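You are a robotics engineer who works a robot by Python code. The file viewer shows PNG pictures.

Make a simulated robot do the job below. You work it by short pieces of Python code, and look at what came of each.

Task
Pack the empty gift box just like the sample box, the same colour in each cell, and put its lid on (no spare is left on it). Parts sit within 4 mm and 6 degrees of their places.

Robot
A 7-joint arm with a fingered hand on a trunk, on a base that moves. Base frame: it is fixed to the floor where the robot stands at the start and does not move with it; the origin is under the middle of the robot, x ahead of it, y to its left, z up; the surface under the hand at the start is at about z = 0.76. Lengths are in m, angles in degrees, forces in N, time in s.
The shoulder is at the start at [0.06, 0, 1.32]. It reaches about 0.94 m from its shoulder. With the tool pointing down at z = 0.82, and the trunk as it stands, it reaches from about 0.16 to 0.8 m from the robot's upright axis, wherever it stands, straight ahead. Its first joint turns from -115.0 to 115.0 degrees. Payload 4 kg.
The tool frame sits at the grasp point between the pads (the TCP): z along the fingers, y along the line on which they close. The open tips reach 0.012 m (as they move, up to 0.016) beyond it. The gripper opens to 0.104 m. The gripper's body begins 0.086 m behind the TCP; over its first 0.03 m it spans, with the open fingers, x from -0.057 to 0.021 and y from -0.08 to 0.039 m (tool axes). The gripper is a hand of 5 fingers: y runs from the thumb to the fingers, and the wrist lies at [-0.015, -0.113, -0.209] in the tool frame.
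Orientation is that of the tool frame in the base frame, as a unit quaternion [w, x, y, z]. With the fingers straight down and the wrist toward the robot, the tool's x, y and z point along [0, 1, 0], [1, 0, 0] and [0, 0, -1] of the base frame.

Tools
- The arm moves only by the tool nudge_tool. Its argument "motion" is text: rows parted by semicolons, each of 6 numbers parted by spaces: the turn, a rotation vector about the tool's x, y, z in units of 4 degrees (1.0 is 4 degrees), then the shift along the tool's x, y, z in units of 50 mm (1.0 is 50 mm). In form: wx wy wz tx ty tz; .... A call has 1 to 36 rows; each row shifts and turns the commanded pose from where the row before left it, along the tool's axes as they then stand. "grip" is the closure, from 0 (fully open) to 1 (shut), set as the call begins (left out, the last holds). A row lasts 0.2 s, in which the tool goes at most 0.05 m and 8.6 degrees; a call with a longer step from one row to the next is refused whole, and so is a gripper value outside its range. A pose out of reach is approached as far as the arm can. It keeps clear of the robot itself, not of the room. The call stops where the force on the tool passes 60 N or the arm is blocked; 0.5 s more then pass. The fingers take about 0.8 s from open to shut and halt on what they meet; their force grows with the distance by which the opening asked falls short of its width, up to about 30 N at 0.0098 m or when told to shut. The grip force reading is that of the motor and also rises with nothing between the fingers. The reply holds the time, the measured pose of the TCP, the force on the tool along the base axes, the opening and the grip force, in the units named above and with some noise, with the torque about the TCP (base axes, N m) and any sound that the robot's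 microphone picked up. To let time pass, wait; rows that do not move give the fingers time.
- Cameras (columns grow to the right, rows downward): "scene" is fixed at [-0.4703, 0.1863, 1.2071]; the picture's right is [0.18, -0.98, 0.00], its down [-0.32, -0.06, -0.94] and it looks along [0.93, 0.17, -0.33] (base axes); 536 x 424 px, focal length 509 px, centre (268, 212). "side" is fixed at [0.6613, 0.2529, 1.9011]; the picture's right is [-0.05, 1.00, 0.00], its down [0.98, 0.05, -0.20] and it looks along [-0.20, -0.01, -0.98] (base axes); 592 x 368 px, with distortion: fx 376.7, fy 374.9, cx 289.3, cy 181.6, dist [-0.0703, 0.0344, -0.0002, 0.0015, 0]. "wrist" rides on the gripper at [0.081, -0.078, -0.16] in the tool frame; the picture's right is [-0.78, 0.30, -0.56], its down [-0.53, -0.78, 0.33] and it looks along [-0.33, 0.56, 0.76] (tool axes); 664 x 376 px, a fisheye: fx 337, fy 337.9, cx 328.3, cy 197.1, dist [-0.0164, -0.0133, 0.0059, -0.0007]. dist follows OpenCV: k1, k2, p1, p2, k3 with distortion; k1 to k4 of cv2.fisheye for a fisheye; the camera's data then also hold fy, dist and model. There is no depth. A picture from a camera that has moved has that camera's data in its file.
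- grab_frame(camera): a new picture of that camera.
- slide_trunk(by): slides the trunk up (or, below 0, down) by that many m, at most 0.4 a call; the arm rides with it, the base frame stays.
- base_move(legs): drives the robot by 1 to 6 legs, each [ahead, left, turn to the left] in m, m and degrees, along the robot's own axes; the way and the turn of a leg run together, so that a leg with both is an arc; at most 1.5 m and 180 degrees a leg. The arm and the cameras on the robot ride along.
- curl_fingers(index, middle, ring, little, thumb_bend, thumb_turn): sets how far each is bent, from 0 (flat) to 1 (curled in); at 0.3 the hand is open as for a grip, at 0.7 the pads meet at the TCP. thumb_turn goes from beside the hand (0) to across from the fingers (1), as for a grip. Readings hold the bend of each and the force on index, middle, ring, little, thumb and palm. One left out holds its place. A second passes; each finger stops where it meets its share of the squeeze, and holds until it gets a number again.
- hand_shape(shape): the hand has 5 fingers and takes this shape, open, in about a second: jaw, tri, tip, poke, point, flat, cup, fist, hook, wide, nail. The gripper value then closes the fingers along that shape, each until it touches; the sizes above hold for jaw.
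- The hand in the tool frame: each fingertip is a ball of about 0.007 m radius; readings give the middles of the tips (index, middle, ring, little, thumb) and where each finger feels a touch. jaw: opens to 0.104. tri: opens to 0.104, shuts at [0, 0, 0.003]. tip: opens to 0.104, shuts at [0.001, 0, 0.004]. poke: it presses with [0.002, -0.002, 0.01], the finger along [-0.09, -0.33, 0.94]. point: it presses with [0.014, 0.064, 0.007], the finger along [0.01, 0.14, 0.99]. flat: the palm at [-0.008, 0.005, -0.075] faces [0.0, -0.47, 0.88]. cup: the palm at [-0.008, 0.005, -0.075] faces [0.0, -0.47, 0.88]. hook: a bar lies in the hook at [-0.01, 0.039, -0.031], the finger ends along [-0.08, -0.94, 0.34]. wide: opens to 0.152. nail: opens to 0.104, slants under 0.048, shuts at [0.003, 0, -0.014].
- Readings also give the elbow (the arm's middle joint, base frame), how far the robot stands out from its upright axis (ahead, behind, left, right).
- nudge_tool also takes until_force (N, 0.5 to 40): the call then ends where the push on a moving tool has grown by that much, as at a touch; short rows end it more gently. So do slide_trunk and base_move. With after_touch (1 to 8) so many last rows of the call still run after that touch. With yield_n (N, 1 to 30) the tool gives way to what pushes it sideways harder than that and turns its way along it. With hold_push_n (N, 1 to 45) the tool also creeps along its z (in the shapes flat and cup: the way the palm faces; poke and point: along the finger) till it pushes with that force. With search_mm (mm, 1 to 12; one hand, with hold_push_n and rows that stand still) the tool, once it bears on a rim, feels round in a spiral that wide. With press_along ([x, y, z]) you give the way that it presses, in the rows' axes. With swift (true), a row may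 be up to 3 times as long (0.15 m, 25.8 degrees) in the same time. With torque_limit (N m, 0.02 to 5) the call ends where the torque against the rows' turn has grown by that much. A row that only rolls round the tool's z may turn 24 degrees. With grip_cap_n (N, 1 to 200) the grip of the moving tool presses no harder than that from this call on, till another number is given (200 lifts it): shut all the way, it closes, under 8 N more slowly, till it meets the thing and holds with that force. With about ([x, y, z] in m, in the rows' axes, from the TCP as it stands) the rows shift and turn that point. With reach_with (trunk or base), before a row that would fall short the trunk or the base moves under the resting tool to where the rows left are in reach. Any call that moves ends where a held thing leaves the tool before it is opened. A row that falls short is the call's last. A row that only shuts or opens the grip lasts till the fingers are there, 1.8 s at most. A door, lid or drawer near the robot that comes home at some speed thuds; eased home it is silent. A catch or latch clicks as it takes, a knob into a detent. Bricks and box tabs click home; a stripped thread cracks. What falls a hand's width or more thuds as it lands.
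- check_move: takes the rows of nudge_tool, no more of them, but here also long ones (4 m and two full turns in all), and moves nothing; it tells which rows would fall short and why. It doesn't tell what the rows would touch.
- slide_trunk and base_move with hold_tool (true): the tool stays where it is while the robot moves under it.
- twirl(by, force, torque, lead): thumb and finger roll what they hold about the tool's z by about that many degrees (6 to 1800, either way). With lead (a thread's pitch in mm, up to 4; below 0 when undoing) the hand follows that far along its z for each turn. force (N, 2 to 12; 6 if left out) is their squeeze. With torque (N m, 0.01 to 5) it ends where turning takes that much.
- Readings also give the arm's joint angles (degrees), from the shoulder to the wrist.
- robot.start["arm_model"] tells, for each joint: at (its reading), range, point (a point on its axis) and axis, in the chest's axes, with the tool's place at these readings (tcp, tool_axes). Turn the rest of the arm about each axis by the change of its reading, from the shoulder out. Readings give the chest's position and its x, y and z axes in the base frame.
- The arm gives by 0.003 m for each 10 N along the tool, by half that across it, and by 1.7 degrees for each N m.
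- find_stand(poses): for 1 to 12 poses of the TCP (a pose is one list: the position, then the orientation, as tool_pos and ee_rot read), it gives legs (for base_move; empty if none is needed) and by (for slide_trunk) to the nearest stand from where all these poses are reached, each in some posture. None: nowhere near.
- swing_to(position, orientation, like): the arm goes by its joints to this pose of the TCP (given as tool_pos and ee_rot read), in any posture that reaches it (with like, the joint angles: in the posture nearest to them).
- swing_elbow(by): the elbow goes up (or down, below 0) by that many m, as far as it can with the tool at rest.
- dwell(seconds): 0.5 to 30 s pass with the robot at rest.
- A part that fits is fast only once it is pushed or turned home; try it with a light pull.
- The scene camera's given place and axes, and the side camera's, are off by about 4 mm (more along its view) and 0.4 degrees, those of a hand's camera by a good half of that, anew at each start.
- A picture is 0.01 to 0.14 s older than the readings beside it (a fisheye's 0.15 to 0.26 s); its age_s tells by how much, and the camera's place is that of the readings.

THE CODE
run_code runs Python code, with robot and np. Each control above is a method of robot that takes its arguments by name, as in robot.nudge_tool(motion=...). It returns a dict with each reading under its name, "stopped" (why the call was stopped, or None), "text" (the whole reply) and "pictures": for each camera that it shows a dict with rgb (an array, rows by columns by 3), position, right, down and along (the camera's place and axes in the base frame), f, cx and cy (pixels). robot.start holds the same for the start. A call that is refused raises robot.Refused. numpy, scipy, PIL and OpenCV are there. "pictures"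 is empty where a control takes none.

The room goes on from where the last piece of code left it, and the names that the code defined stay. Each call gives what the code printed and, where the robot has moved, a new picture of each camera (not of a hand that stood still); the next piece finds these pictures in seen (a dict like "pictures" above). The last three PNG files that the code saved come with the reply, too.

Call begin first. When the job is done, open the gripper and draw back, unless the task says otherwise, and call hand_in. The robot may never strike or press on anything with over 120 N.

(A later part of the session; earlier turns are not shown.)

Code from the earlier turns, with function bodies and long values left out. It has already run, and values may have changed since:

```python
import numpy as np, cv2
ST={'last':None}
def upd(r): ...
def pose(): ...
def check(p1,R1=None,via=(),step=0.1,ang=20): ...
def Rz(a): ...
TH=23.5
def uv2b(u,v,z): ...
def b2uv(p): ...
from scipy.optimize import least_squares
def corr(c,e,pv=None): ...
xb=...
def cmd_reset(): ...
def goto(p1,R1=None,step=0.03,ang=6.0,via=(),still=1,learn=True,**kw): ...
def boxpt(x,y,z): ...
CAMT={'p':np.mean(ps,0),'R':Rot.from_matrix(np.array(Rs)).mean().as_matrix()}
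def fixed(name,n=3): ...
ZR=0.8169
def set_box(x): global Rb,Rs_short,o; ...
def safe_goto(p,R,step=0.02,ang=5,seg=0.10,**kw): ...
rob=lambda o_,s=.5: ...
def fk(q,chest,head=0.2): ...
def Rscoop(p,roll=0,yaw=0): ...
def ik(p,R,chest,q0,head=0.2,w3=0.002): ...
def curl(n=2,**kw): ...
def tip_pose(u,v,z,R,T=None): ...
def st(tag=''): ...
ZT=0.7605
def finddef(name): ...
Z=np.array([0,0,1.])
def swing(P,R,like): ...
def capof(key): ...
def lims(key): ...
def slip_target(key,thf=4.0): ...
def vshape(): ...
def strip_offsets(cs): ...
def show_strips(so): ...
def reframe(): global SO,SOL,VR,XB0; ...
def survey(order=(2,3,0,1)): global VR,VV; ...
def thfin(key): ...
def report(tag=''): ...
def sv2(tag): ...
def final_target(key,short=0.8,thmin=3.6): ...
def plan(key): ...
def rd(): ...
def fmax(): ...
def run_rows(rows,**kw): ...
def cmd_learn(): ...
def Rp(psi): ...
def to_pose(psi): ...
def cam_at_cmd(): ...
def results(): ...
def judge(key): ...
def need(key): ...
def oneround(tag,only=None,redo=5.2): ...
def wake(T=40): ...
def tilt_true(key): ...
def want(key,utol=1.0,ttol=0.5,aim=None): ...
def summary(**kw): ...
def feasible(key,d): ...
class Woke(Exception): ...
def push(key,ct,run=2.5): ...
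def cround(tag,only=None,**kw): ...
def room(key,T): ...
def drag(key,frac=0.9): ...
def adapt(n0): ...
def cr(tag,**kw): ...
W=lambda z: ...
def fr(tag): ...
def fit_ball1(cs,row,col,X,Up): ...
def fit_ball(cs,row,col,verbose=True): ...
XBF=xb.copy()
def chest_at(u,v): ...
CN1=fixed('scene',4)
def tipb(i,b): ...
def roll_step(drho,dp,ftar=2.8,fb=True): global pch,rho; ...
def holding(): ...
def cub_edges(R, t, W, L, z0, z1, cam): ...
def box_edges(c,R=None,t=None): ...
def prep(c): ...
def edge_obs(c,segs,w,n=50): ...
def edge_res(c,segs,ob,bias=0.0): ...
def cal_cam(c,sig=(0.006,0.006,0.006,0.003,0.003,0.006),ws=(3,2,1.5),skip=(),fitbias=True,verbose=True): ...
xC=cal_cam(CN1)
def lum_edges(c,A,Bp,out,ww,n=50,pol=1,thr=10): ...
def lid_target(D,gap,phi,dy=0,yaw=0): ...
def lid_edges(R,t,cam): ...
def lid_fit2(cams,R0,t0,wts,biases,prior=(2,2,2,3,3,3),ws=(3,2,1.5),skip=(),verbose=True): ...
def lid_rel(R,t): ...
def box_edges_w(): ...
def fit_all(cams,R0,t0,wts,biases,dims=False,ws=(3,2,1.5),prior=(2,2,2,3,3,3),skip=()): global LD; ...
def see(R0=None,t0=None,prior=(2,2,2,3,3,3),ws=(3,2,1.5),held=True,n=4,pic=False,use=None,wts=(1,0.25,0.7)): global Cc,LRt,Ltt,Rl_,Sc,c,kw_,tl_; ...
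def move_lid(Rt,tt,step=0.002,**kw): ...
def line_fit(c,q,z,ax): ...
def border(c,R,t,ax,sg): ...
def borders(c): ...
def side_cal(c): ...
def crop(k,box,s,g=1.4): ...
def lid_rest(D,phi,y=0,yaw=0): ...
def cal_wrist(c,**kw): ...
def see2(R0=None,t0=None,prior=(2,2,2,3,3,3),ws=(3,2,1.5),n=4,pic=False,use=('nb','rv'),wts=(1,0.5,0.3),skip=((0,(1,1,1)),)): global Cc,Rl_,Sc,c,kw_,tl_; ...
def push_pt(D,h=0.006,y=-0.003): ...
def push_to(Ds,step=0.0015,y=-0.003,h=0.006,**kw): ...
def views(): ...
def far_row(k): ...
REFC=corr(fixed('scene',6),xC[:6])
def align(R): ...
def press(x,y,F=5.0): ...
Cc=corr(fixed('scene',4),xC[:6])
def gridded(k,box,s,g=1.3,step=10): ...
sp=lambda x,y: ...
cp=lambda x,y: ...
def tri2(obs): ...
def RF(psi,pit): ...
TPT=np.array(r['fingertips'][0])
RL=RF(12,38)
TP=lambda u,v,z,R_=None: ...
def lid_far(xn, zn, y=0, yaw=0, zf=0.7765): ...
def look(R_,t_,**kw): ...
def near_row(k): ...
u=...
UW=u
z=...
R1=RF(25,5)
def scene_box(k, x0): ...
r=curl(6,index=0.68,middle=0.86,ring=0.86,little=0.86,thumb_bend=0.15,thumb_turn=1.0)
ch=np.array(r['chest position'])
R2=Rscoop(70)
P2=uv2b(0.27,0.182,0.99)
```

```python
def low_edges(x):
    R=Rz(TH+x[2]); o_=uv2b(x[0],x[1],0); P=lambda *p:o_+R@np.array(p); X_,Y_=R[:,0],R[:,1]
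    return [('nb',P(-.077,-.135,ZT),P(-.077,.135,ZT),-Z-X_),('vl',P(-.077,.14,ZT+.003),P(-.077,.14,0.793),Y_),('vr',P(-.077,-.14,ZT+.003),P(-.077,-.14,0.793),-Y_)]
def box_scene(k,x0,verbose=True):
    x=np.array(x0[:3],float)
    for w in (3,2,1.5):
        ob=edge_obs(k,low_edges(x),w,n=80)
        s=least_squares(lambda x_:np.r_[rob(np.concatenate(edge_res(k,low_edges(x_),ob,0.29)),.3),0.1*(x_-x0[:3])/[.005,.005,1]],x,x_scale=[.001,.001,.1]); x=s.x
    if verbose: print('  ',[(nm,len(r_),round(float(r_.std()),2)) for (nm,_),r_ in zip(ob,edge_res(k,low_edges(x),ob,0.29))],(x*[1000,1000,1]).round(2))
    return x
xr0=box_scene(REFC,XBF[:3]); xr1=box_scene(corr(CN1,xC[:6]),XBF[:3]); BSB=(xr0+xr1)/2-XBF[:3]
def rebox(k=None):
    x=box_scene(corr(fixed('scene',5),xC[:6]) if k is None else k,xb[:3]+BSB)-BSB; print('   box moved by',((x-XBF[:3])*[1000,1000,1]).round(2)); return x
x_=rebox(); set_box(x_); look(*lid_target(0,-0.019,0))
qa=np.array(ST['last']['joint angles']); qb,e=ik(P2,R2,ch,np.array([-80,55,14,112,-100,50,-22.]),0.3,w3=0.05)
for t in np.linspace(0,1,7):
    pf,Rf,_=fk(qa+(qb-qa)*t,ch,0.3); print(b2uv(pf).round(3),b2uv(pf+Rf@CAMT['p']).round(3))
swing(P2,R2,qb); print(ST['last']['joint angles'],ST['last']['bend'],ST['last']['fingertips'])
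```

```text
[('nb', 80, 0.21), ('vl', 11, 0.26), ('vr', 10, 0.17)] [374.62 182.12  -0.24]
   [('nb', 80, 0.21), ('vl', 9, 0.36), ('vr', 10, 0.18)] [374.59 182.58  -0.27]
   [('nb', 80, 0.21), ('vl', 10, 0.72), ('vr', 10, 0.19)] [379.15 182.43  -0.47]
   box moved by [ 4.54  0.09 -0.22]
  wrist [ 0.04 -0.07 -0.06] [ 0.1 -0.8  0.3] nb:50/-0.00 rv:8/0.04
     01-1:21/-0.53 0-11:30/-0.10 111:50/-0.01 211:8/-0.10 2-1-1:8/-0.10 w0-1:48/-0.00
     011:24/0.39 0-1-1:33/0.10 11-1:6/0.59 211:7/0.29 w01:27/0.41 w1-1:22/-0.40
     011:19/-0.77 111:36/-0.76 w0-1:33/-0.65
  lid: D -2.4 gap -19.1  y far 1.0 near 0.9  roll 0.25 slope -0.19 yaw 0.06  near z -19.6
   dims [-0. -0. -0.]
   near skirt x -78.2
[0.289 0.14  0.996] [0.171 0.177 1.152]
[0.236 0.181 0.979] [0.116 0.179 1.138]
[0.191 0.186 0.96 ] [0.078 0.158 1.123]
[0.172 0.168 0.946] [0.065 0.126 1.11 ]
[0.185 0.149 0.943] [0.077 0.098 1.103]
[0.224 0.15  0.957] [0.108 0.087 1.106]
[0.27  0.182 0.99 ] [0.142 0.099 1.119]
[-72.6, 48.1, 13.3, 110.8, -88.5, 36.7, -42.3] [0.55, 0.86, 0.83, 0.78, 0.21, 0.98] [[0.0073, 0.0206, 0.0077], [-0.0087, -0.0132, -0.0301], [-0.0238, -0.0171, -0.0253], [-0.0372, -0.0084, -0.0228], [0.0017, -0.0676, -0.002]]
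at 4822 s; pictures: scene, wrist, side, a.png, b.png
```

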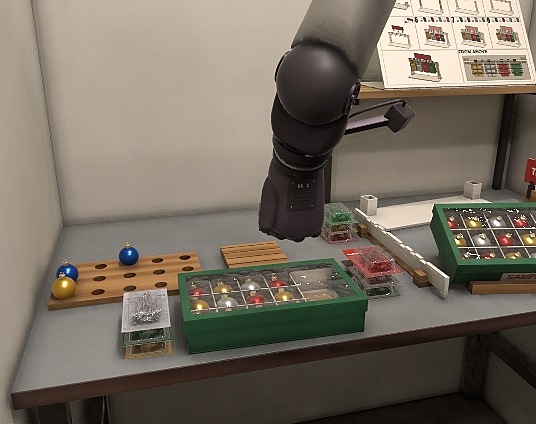

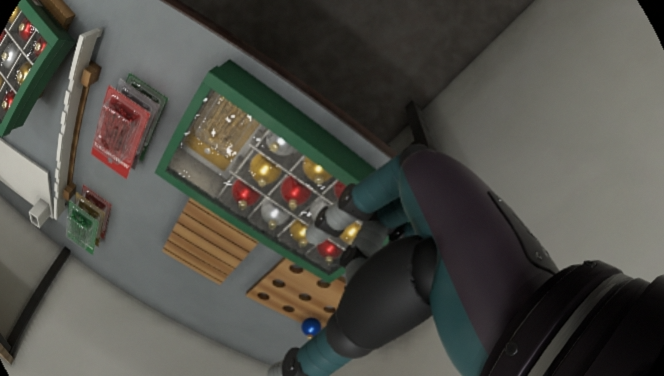

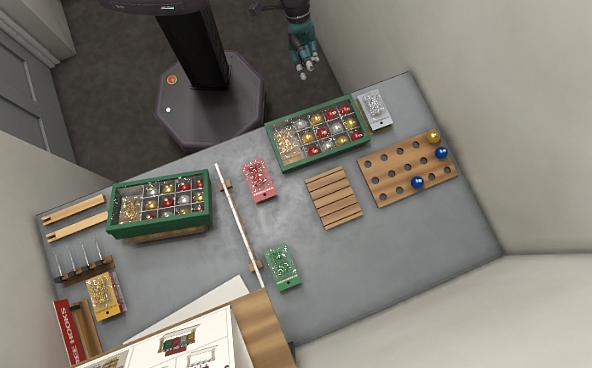

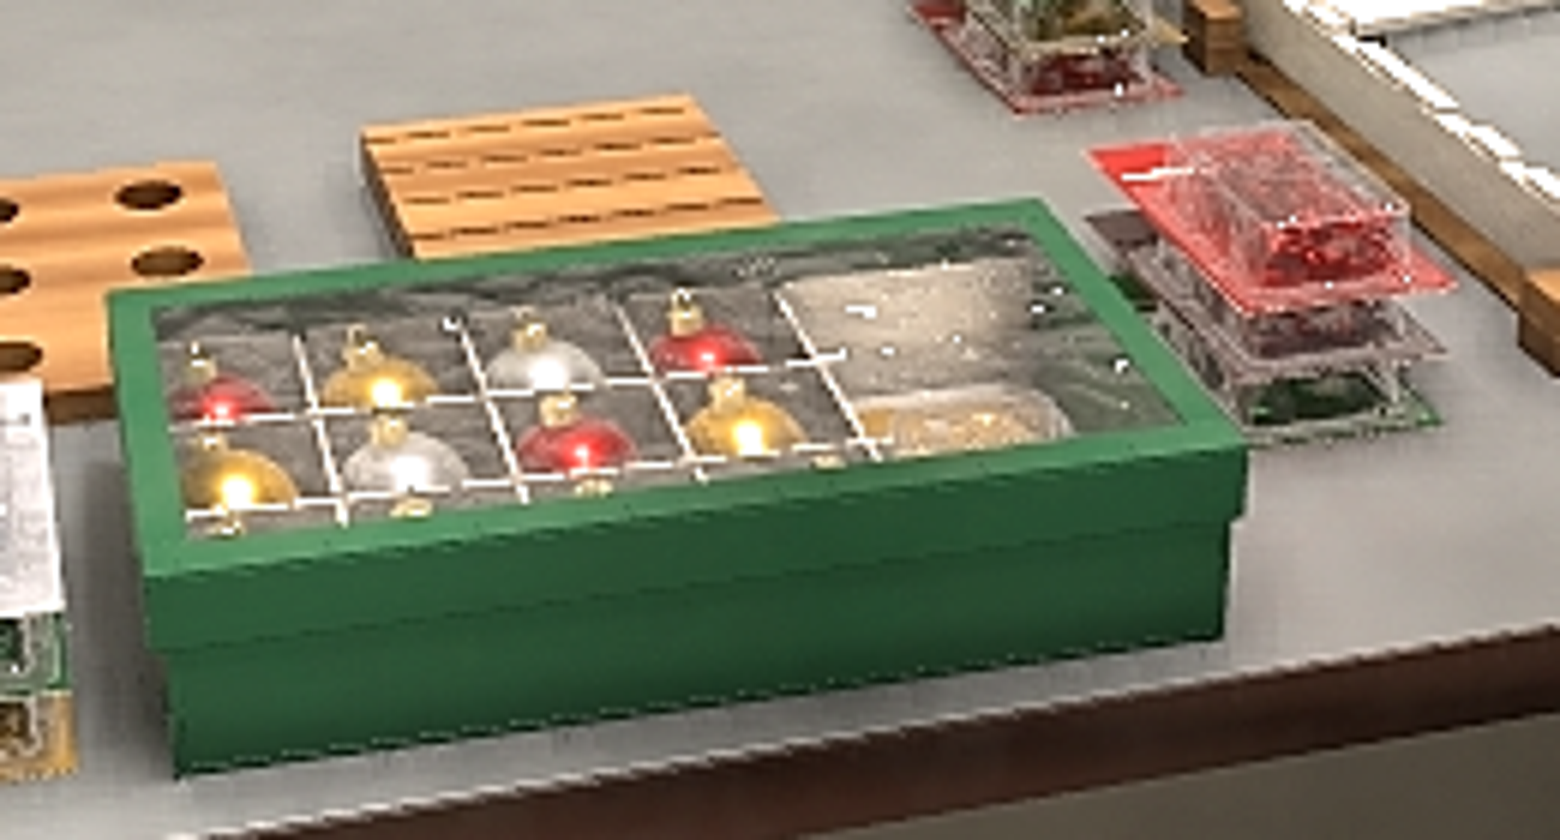

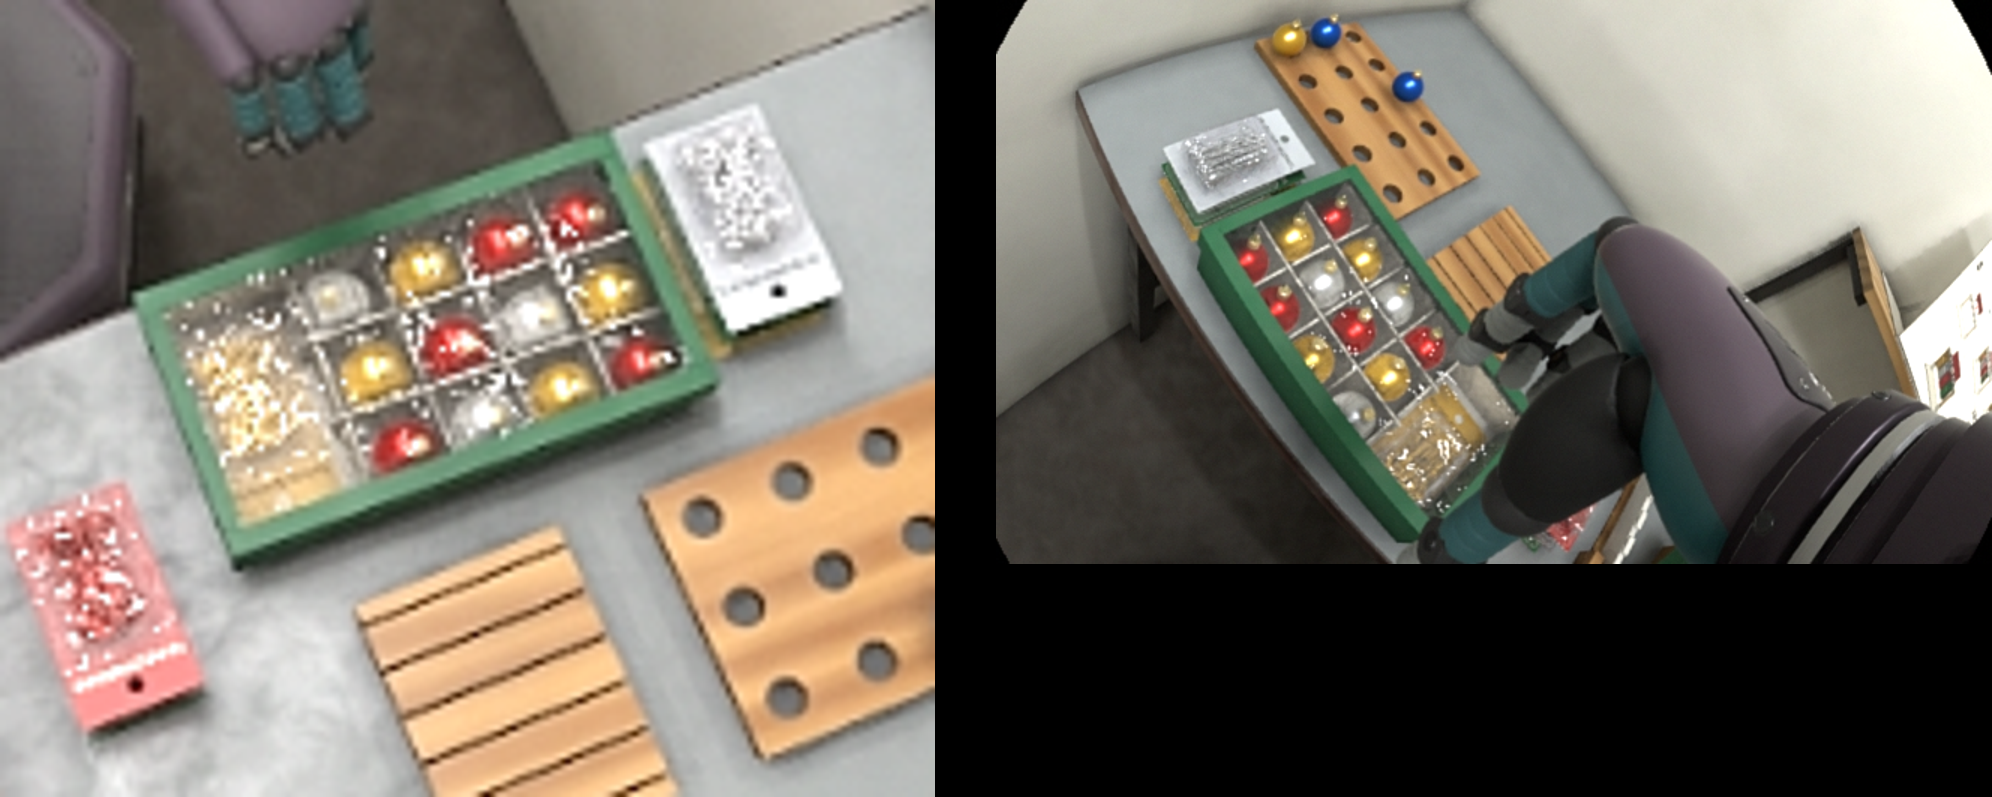

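```python
r=curl(4,index=0.68); TI=np.array(r['fingertips'][0]); print(r['bend'],r['fingertips'])
RN=Rz(-90)@Rscoop(5)
way=[(uv2b(0.32,0.17,0.97),Rz(-35)@Rscoop(50)),(uv2b(0.40,0.17,0.94),Rz(-70)@Rscoop(25)),(tip_pose(0.477,0.182,0.87,RN,TI),RN)]
print(check(*way[-1],via=way[:-1],step=0.04,ang=7)[:400])
for P_,R_ in way: r=safe_goto(P_,R_,step=0.02,ang=5)
r=upd(robot.dwell(seconds=0.5)); TI=np.array(r['fingertips'][0]); print(r['joint angles'],r['bend'])
p,R=pose(); print([(b2uv(p+R@np.array(t))*1000).round(0) for t in r['fingertips']])
safe_goto(tip_pose(0.477,0.182,0.811,RN,TI),RN,step=0.006,until_force=3); st()
for u in (0.471,0.468,0.4665,0.4655,0.4645):
    r=goto(tip_pose(u,0.182,0.811,RN,TI),RN,step=0.001,still=2,learn=False); st(u)
    if r['finger forces'][0]>0.5: break
look(*lid_target(0.001,-0.019,0)); rebox(Cc)
```

```text
[0.55, 0.86, 0.86, 0.82, 0.27, 0.96] [[0.0069, 0.0196, 0.0079], [-0.0087, -0.0132, -0.0301], [-0.0236, -0.0172, -0.0341], [-0.0357, -0.0138, -0.0311], [0.0024, -0.0682, -0.0018]]
every row is in reach
fingertips at the last pose, as now bent (base frame): [[0.366, 0.358, 0.87], [0.392, 0.337, 0.911], [0.407, 0.34, 0.915], [0.416, 0.348, 0.912], [0.405, 0.28, 0.888]]
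[-25.1, 86.1, 44.6, 51.2, -18.6, 42.4, -72.5] [0.65, 0.86, 0.86, 0.83, 0.16, 0.97]
[array([478., 172., 874.]), array([491., 154., 911.]), array([506., 151., 916.]), array([518., 154., 914.]), array([482.,  94., 888.])]
 index at [477.1 179.5 812.3] F [-0.5  0.3  0.6] ff [0.0, 0.0, 0.0, 0.0, 0.0, 0.0] bend [0.7, 0.86, 0.86, 0.83, 0.16, 0.97]  
0.471 index at [469.7 183.1 813.6] F [ 0.  -0.4  0.3] ff [0.0, 0.1, 0.1, 0.1, 0.1, 0.1] bend [0.68, 0.86, 0.86, 0.83, 0.16, 0.98]  
0.468 index at [466.5 183.6 812.9] F [-0.   0.1 -0.2] ff [0.0, 0.0, 0.1, 0.0, 0.2, 0.0] bend [0.68, 0.86, 0.86, 0.83, 0.16, 0.98]  
0.4665 index at [463.9 183.8 812.7] F [ 0.8 -0.4 -0.2] ff [0.2, 0.0, 0.1, 0.0, 0.0, 0.0] bend [0.68, 0.86, 0.86, 0.83, 0.16, 0.98]  
0.4655 index at [463.8 184.5 812.4] F [ 0.5 -0.1  0.2] ff [0.4, 0.1, 0.1, 0.0, 0.0, 0.0] bend [0.68, 0.86, 0.86, 0.83, 0.16, 0.98] touch: [[0.0127, 0.0162, -0.0029], -, -, -, -] 
0.4645 index at [463.5 184.1 810.6] F [ 0.9 -0.  -0. ] ff [1.1, 0.0, 0.0, 0.0, 0.0, 0.1] bend [0.68, 0.86, 0.86, 0.83, 0.16, 0.98] touch: [[0.0129, 0.0136, -0.0029], -, -, -, -] 
     01-1:20/-0.20 0-11:29/0.01 111:47/-0.00 211:8/-0.16 2-1-1:8/-0.11 w0-1:48/0.00
     011:22/0.46 0-1-1:10/-0.08 211:8/0.27 w01:8/1.34
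     011:9/-0.76 0-11:4/-0.46 111:25/-1.49 11-1:15/0.15
  lid: D 3.0 gap -19.1  y far 1.5 near 0.5  roll 0.28 slope -0.24 yaw 0.36  near z -19.8
   dims [-0. -0. -0.]
   near skirt x -83.6
   [('nb', 80, 0.22), ('vl', 10, 0.64), ('vr', 10, 0.19)] [375.47 182.92  -0.24]
   box moved by [0.87 0.58 0.02]
at 4845 s; pictures: scene, wrist, side, a.png, b.png
```

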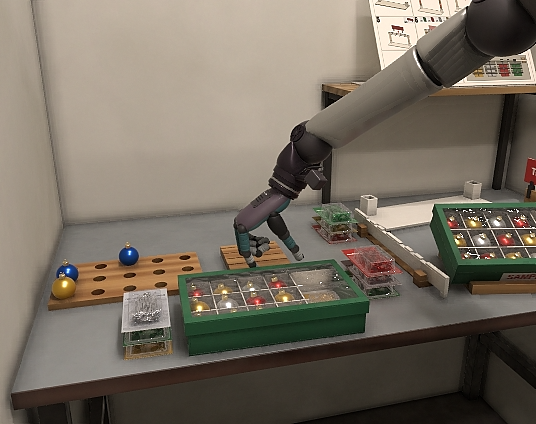

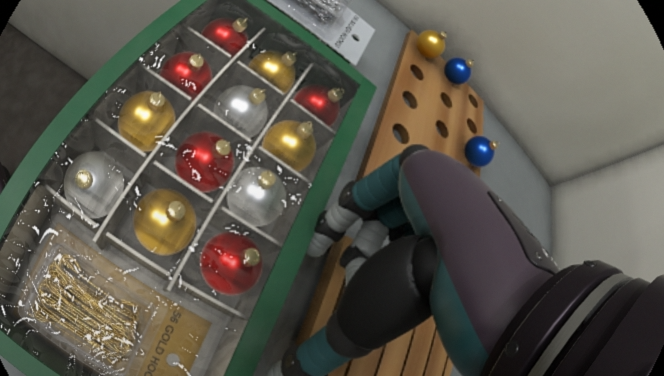

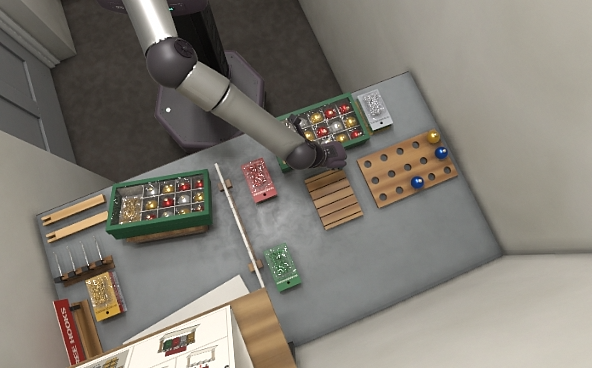

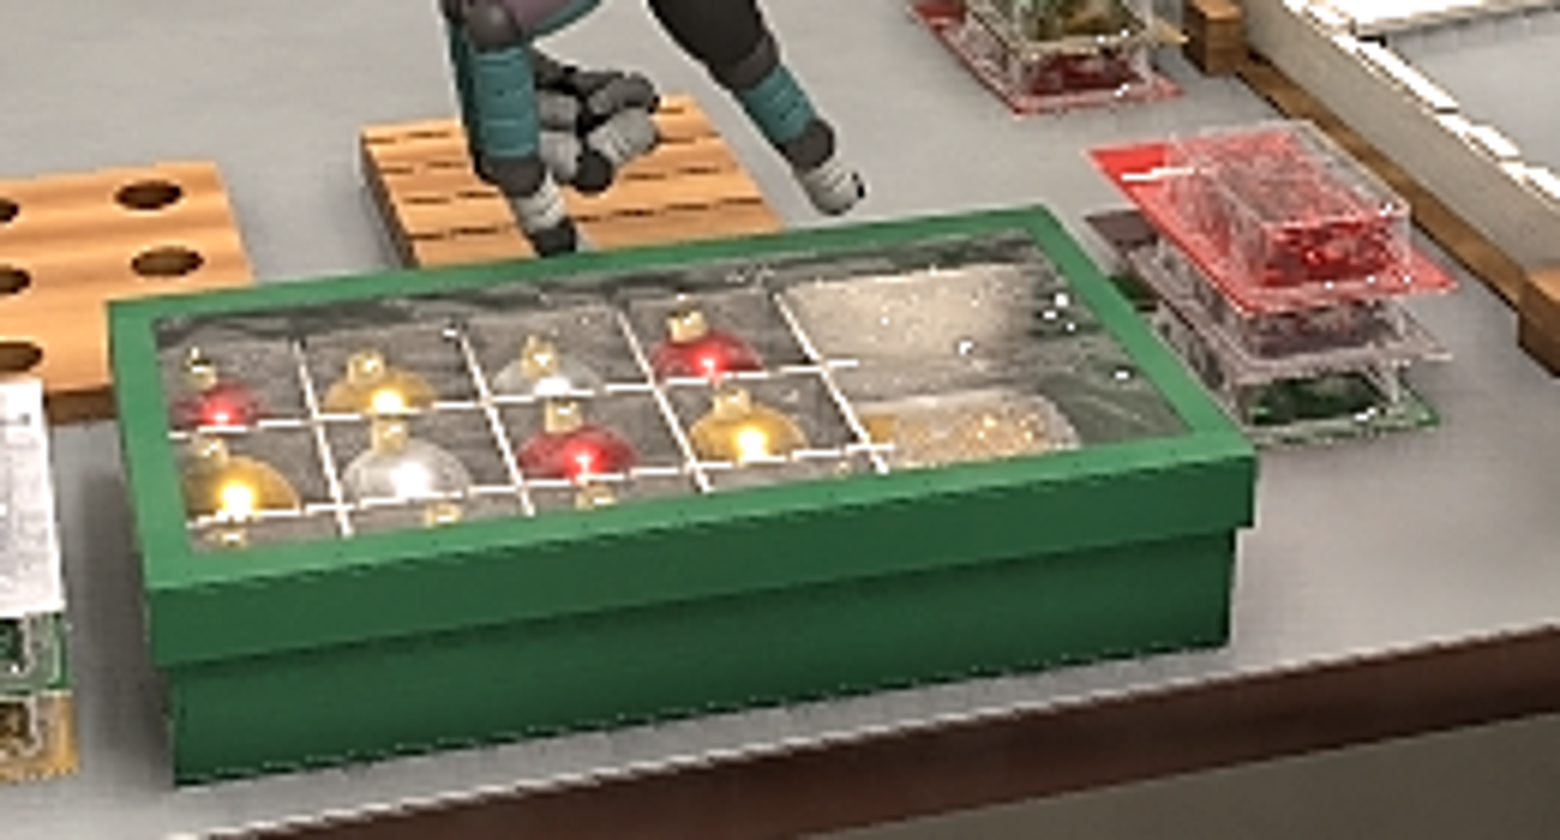

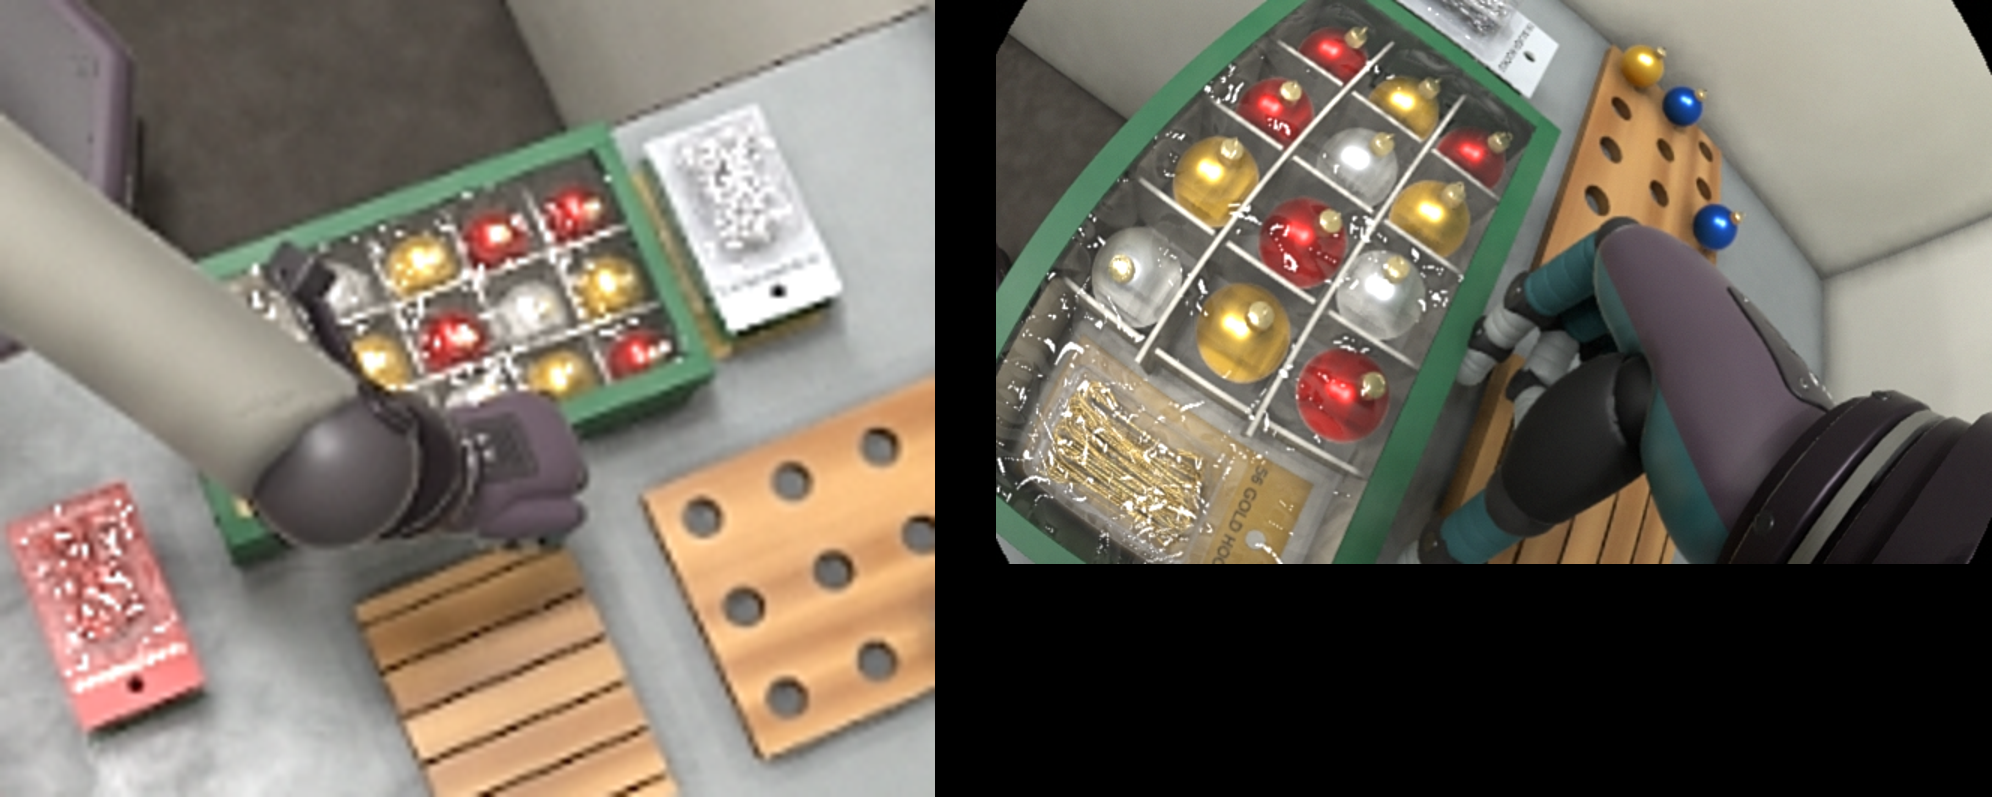

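```python
goto(tip_pose(0.473,0.182,0.811,RN,TI),RN,step=0.002,learn=False); safe_goto(tip_pose(0.475,0.182,0.87,RN,TI),RN,step=0.012)
for P_,R_ in (way[1],way[0],(uv2b(0.265,0.182,0.92),Rscoop(80))): r=safe_goto(P_,R_,step=0.02,ang=5)
print(r['joint angles']); set_box(rebox())
r=curl(4,index=0.70); TI=np.array(r['fingertips'][0]); print(r['bend'],r['fingertips'])
RP=Rscoop(80); BP=lambda x,z,y=0.0:boxpt(x,y,z)-RP@TI
safe_goto(BP(-0.110,0.788),RP,step=0.012); r=goto(BP(-0.090,0.7885),RP,step=0.004); TI=np.array(r['fingertips'][0]); st(); p,R=pose(); print([(b2uv(p+R@np.array(t))*1000).round(0) for t in r['fingertips']],TI)
look(*lid_target(0.0,-0.019,0),wts=(1,0.7,0.3))
```

```text
[-86.1, 63.0, 2.4, 107.3, -105.8, 41.7, -14.4]
   [('nb', 79, 0.2), ('vl', 11, 0.63), ('vr', 10, 0.19)] [375.75 182.78  -0.33]
   box moved by [ 1.14  0.44 -0.07]
[0.7, 0.86, 0.86, 0.83, 0.15, 0.98] [[0.0059, 0.0066, 0.0043], [-0.0087, -0.0132, -0.0301], [-0.0232, -0.0174, -0.0348], [-0.0343, -0.0133, -0.0336], [0.0008, -0.0714, -0.002]]
 index at [286.4 183.2 786.6] F [-0.3  0.8  0.9] ff [0.0, 0.1, 0.1, 0.0, 0.0, 0.0] bend [0.7, 0.86, 0.86, 0.83, 0.15, 0.98]  
[array([286., 183., 787.]), array([256., 198., 812.]), array([252., 212., 817.]), array([252., 223., 813.]), array([294., 188., 865.])] [0.0059 0.0066 0.0043]
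  wrist [-0.01 -0.01 -0.08] [-1.2 -1.1 -1. ] nb:31/0.00 rv:26/-0.03
     01-1:22/-0.27 0-11:16/-0.22 111:32/0.04 211:8/-0.04 w0-1:23/-0.02
     011:23/0.37 0-1-1:32/0.09 211:6/0.40 w01:34/0.43 w1-1:23/-0.48
     011:7/-1.34 0-11:44/0.15 111:39/-0.25 2-11:7/-2.59 2-1-1:19/-0.66 w0-1:26/0.38
  lid: D 0.6 gap -18.8  y far 0.8 near 0.6  roll 0.20 slope -0.09 yaw 0.06  near z -19.1
   dims [-0. -0. -0.]
   near skirt x -81.2
at 4863 s; pictures: scene, wrist, side, a.png, b.png
```

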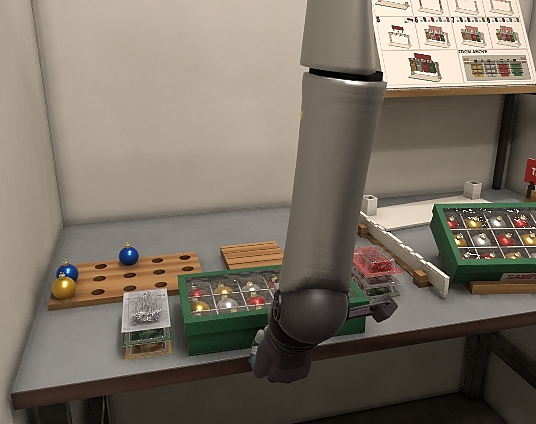

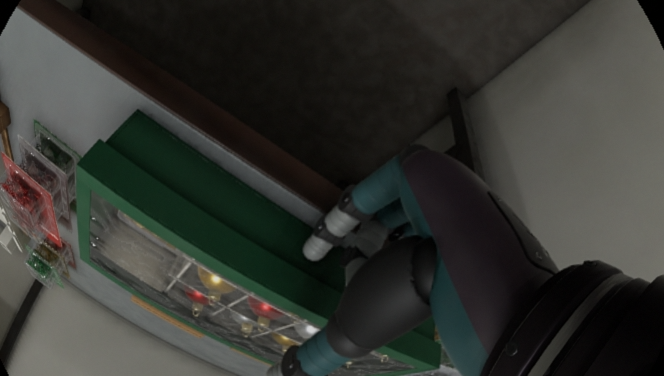

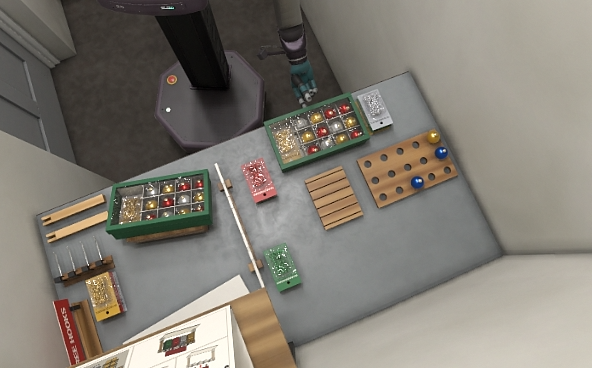

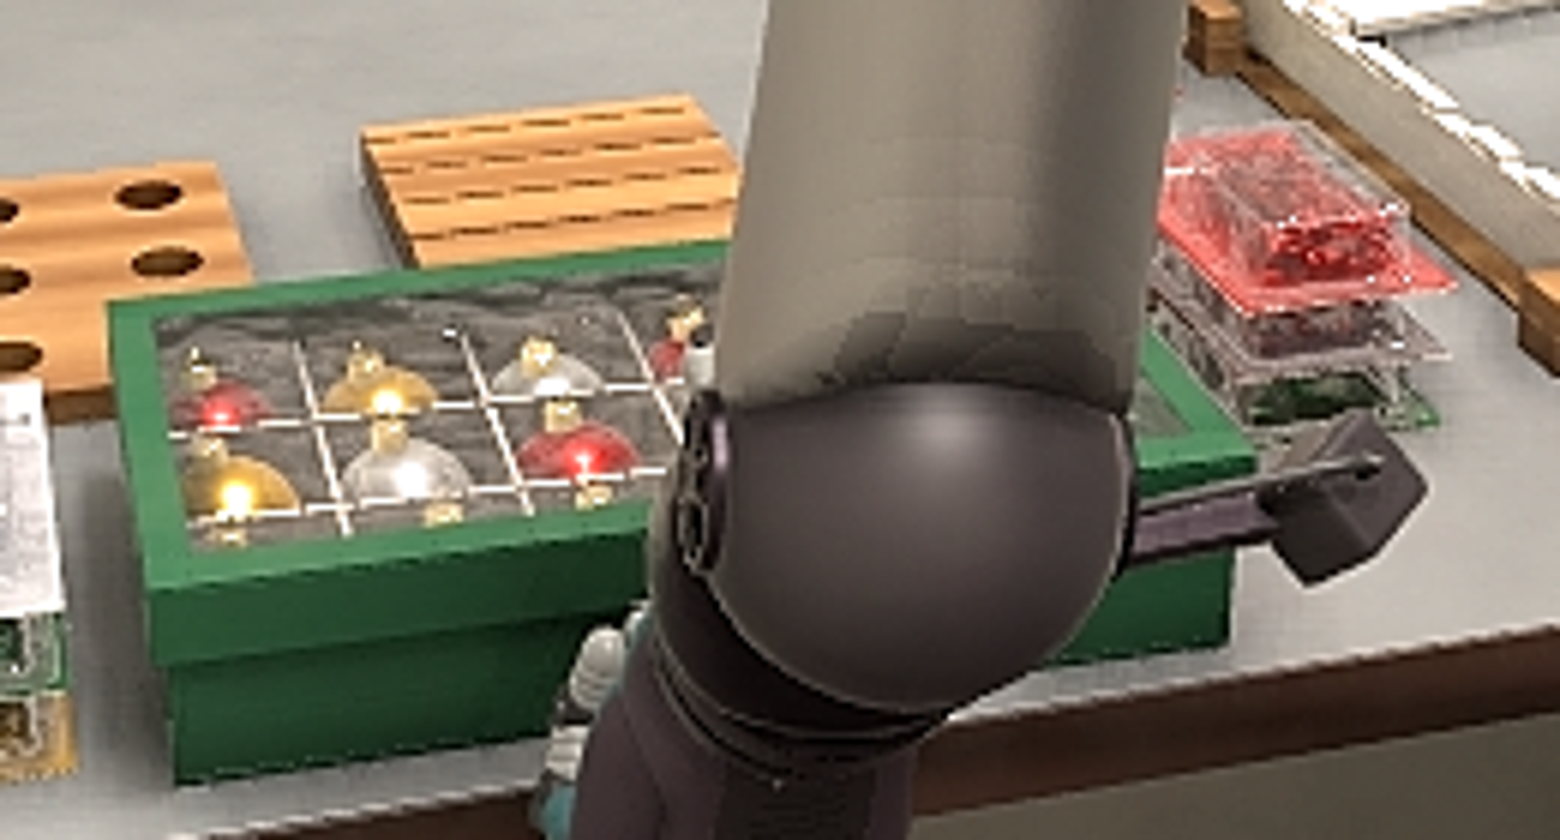

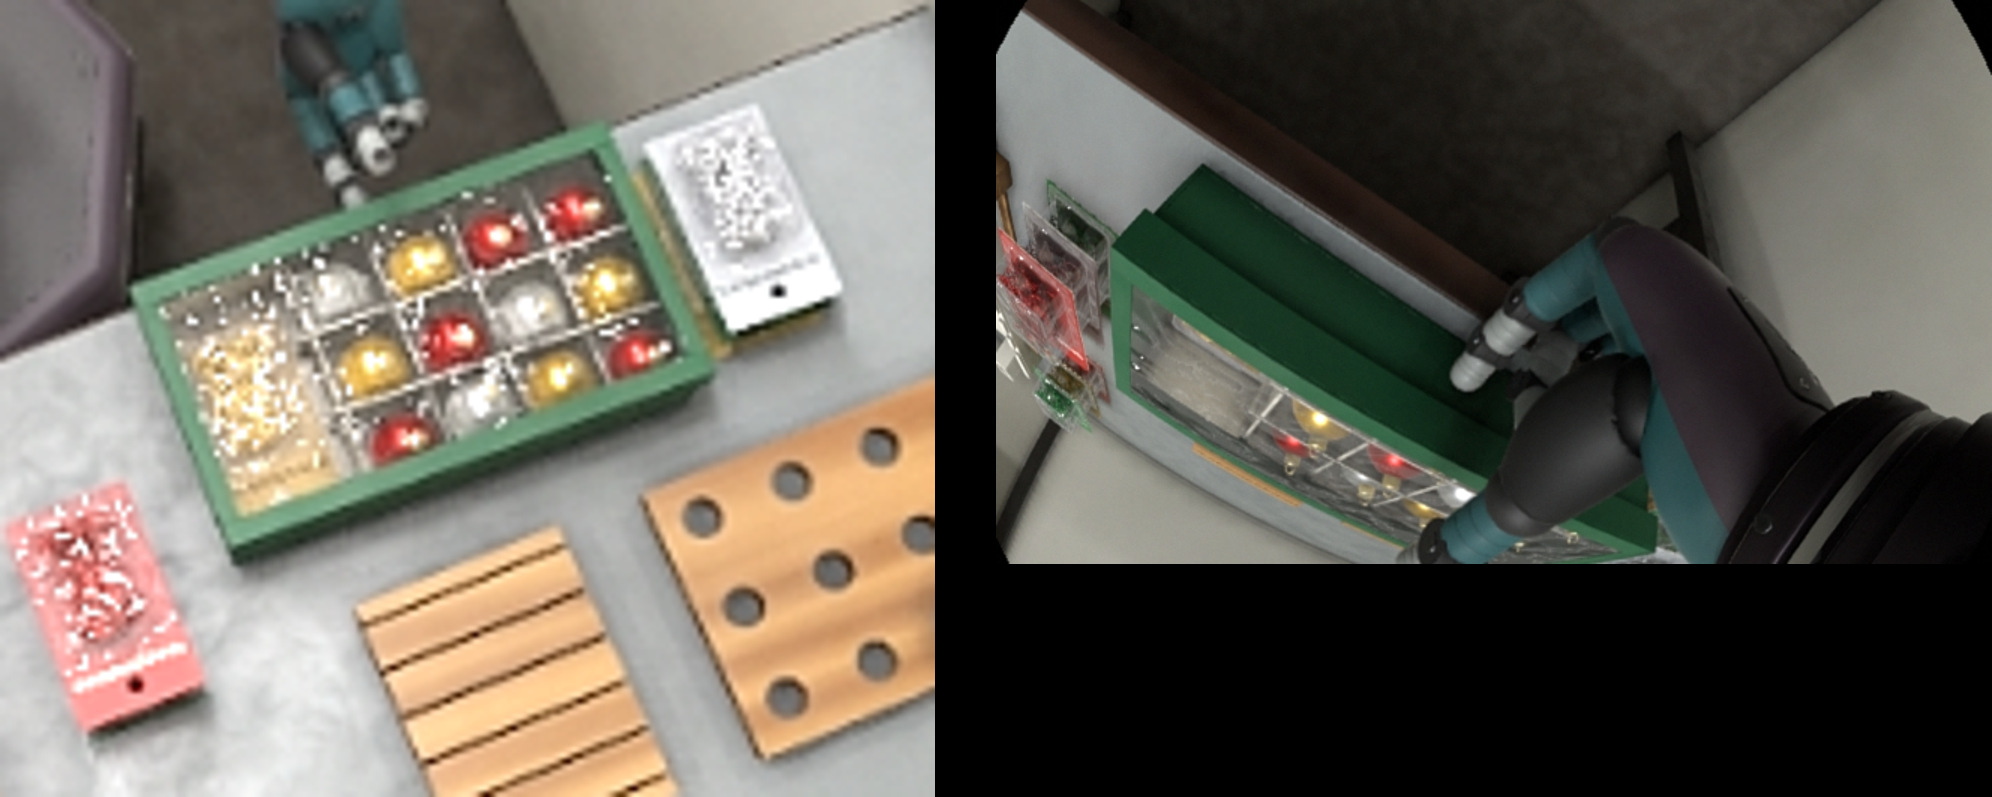

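```python
x=-0.0855
for i in range(6):
    r=goto(BP(x,0.789),RP,step=0.0015,learn=False,still=2); f=r['finger forces'][0]; st('%.1f'%(x*1000))
    if f>=0.3 or x>=-0.0842: break
    x+=0.0007
XW=x
for z in (0.795,0.801,0.807):
    r=goto(BP(XW,z),RP,step=0.001,learn=False,still=2); st(z)
    if r['finger forces'][0]>1.2: break
look(*lid_far(-0.080,z+0.006-ZR),wts=(1,0.7,0.3)); rebox(Cc)
```

```text
-85.5 index at [289.3 182.1 789.5] F [ 0.1 -0.   0.2] ff [0.0, 0.1, 0.0, 0.1, 0.0, 0.0] bend [0.7, 0.86, 0.86, 0.83, 0.25, 0.98]  
-84.8 index at [289.6 182.  789.9] F [ 0.4  0.4 -0.2] ff [0.0, 0.0, 0.1, 0.0, 0.1, 0.0] bend [0.7, 0.86, 0.86, 0.83, 0.19, 0.97]  
-84.1 index at [291.3 183.8 790.1] F [ 0.   0.2 -0. ] ff [0.0, 0.1, 0.0, 0.0, 0.1, 0.0] bend [0.7, 0.86, 0.86, 0.83, 0.18, 0.97]  
0.795 index at [289.8 183.  795.8] F [0.1 0.3 0. ] ff [0.1, 0.1, 0.1, 0.1, 0.0, 0.0] bend [0.7, 0.86, 0.86, 0.83, 0.18, 0.97]  
0.801 index at [291.2 182.9 801.1] F [-0.2  0.1 -0.6] ff [0.3, 0.1, 0.0, 0.0, 0.0, 0.0] bend [0.7, 0.86, 0.86, 0.83, 0.17, 0.97]  
0.807 index at [290.8 183.1 808.6] F [ 0.1  0.2 -0.2] ff [0.2, 0.1, 0.0, 0.1, 0.0, 0.1] bend [0.7, 0.86, 0.86, 0.83, 0.17, 0.98]  
  wrist [-0.   -0.03 -0.05] [-1.1 -0.2 -1. ] nb:39/0.00 rv:35/0.00
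     01-1:21/-0.29 0-11:6/0.07 111:31/0.01 211:8/0.20 2-1-1:5/-0.20 w0-1:19/0.01
     011:26/0.28 0-1-1:33/0.10 11-1:4/1.07 211:8/0.05 w01:29/0.40 w1-1:24/-0.40
     011:48/-0.26 0-11:40/0.14 111:39/-0.09 2-11:4/-0.60 2-1-1:19/-0.29 w0-1:32/-0.31
  lid: D -1.8 gap -19.3  y far 0.1 near 0.5  roll -0.01 slope 2.78 yaw -0.12  near z -11.5
   dims [-0. -0. -0.]
   near skirt x -78.6
   [('nb', 47, 0.19), ('vl', 10, 0.72), ('vr', 10, 0.18)] [375.77 182.76  -0.26]
   box moved by [ 1.16  0.41 -0.01]
at 4872 s; pictures: scene, wrist, side, a.png, b.png
```

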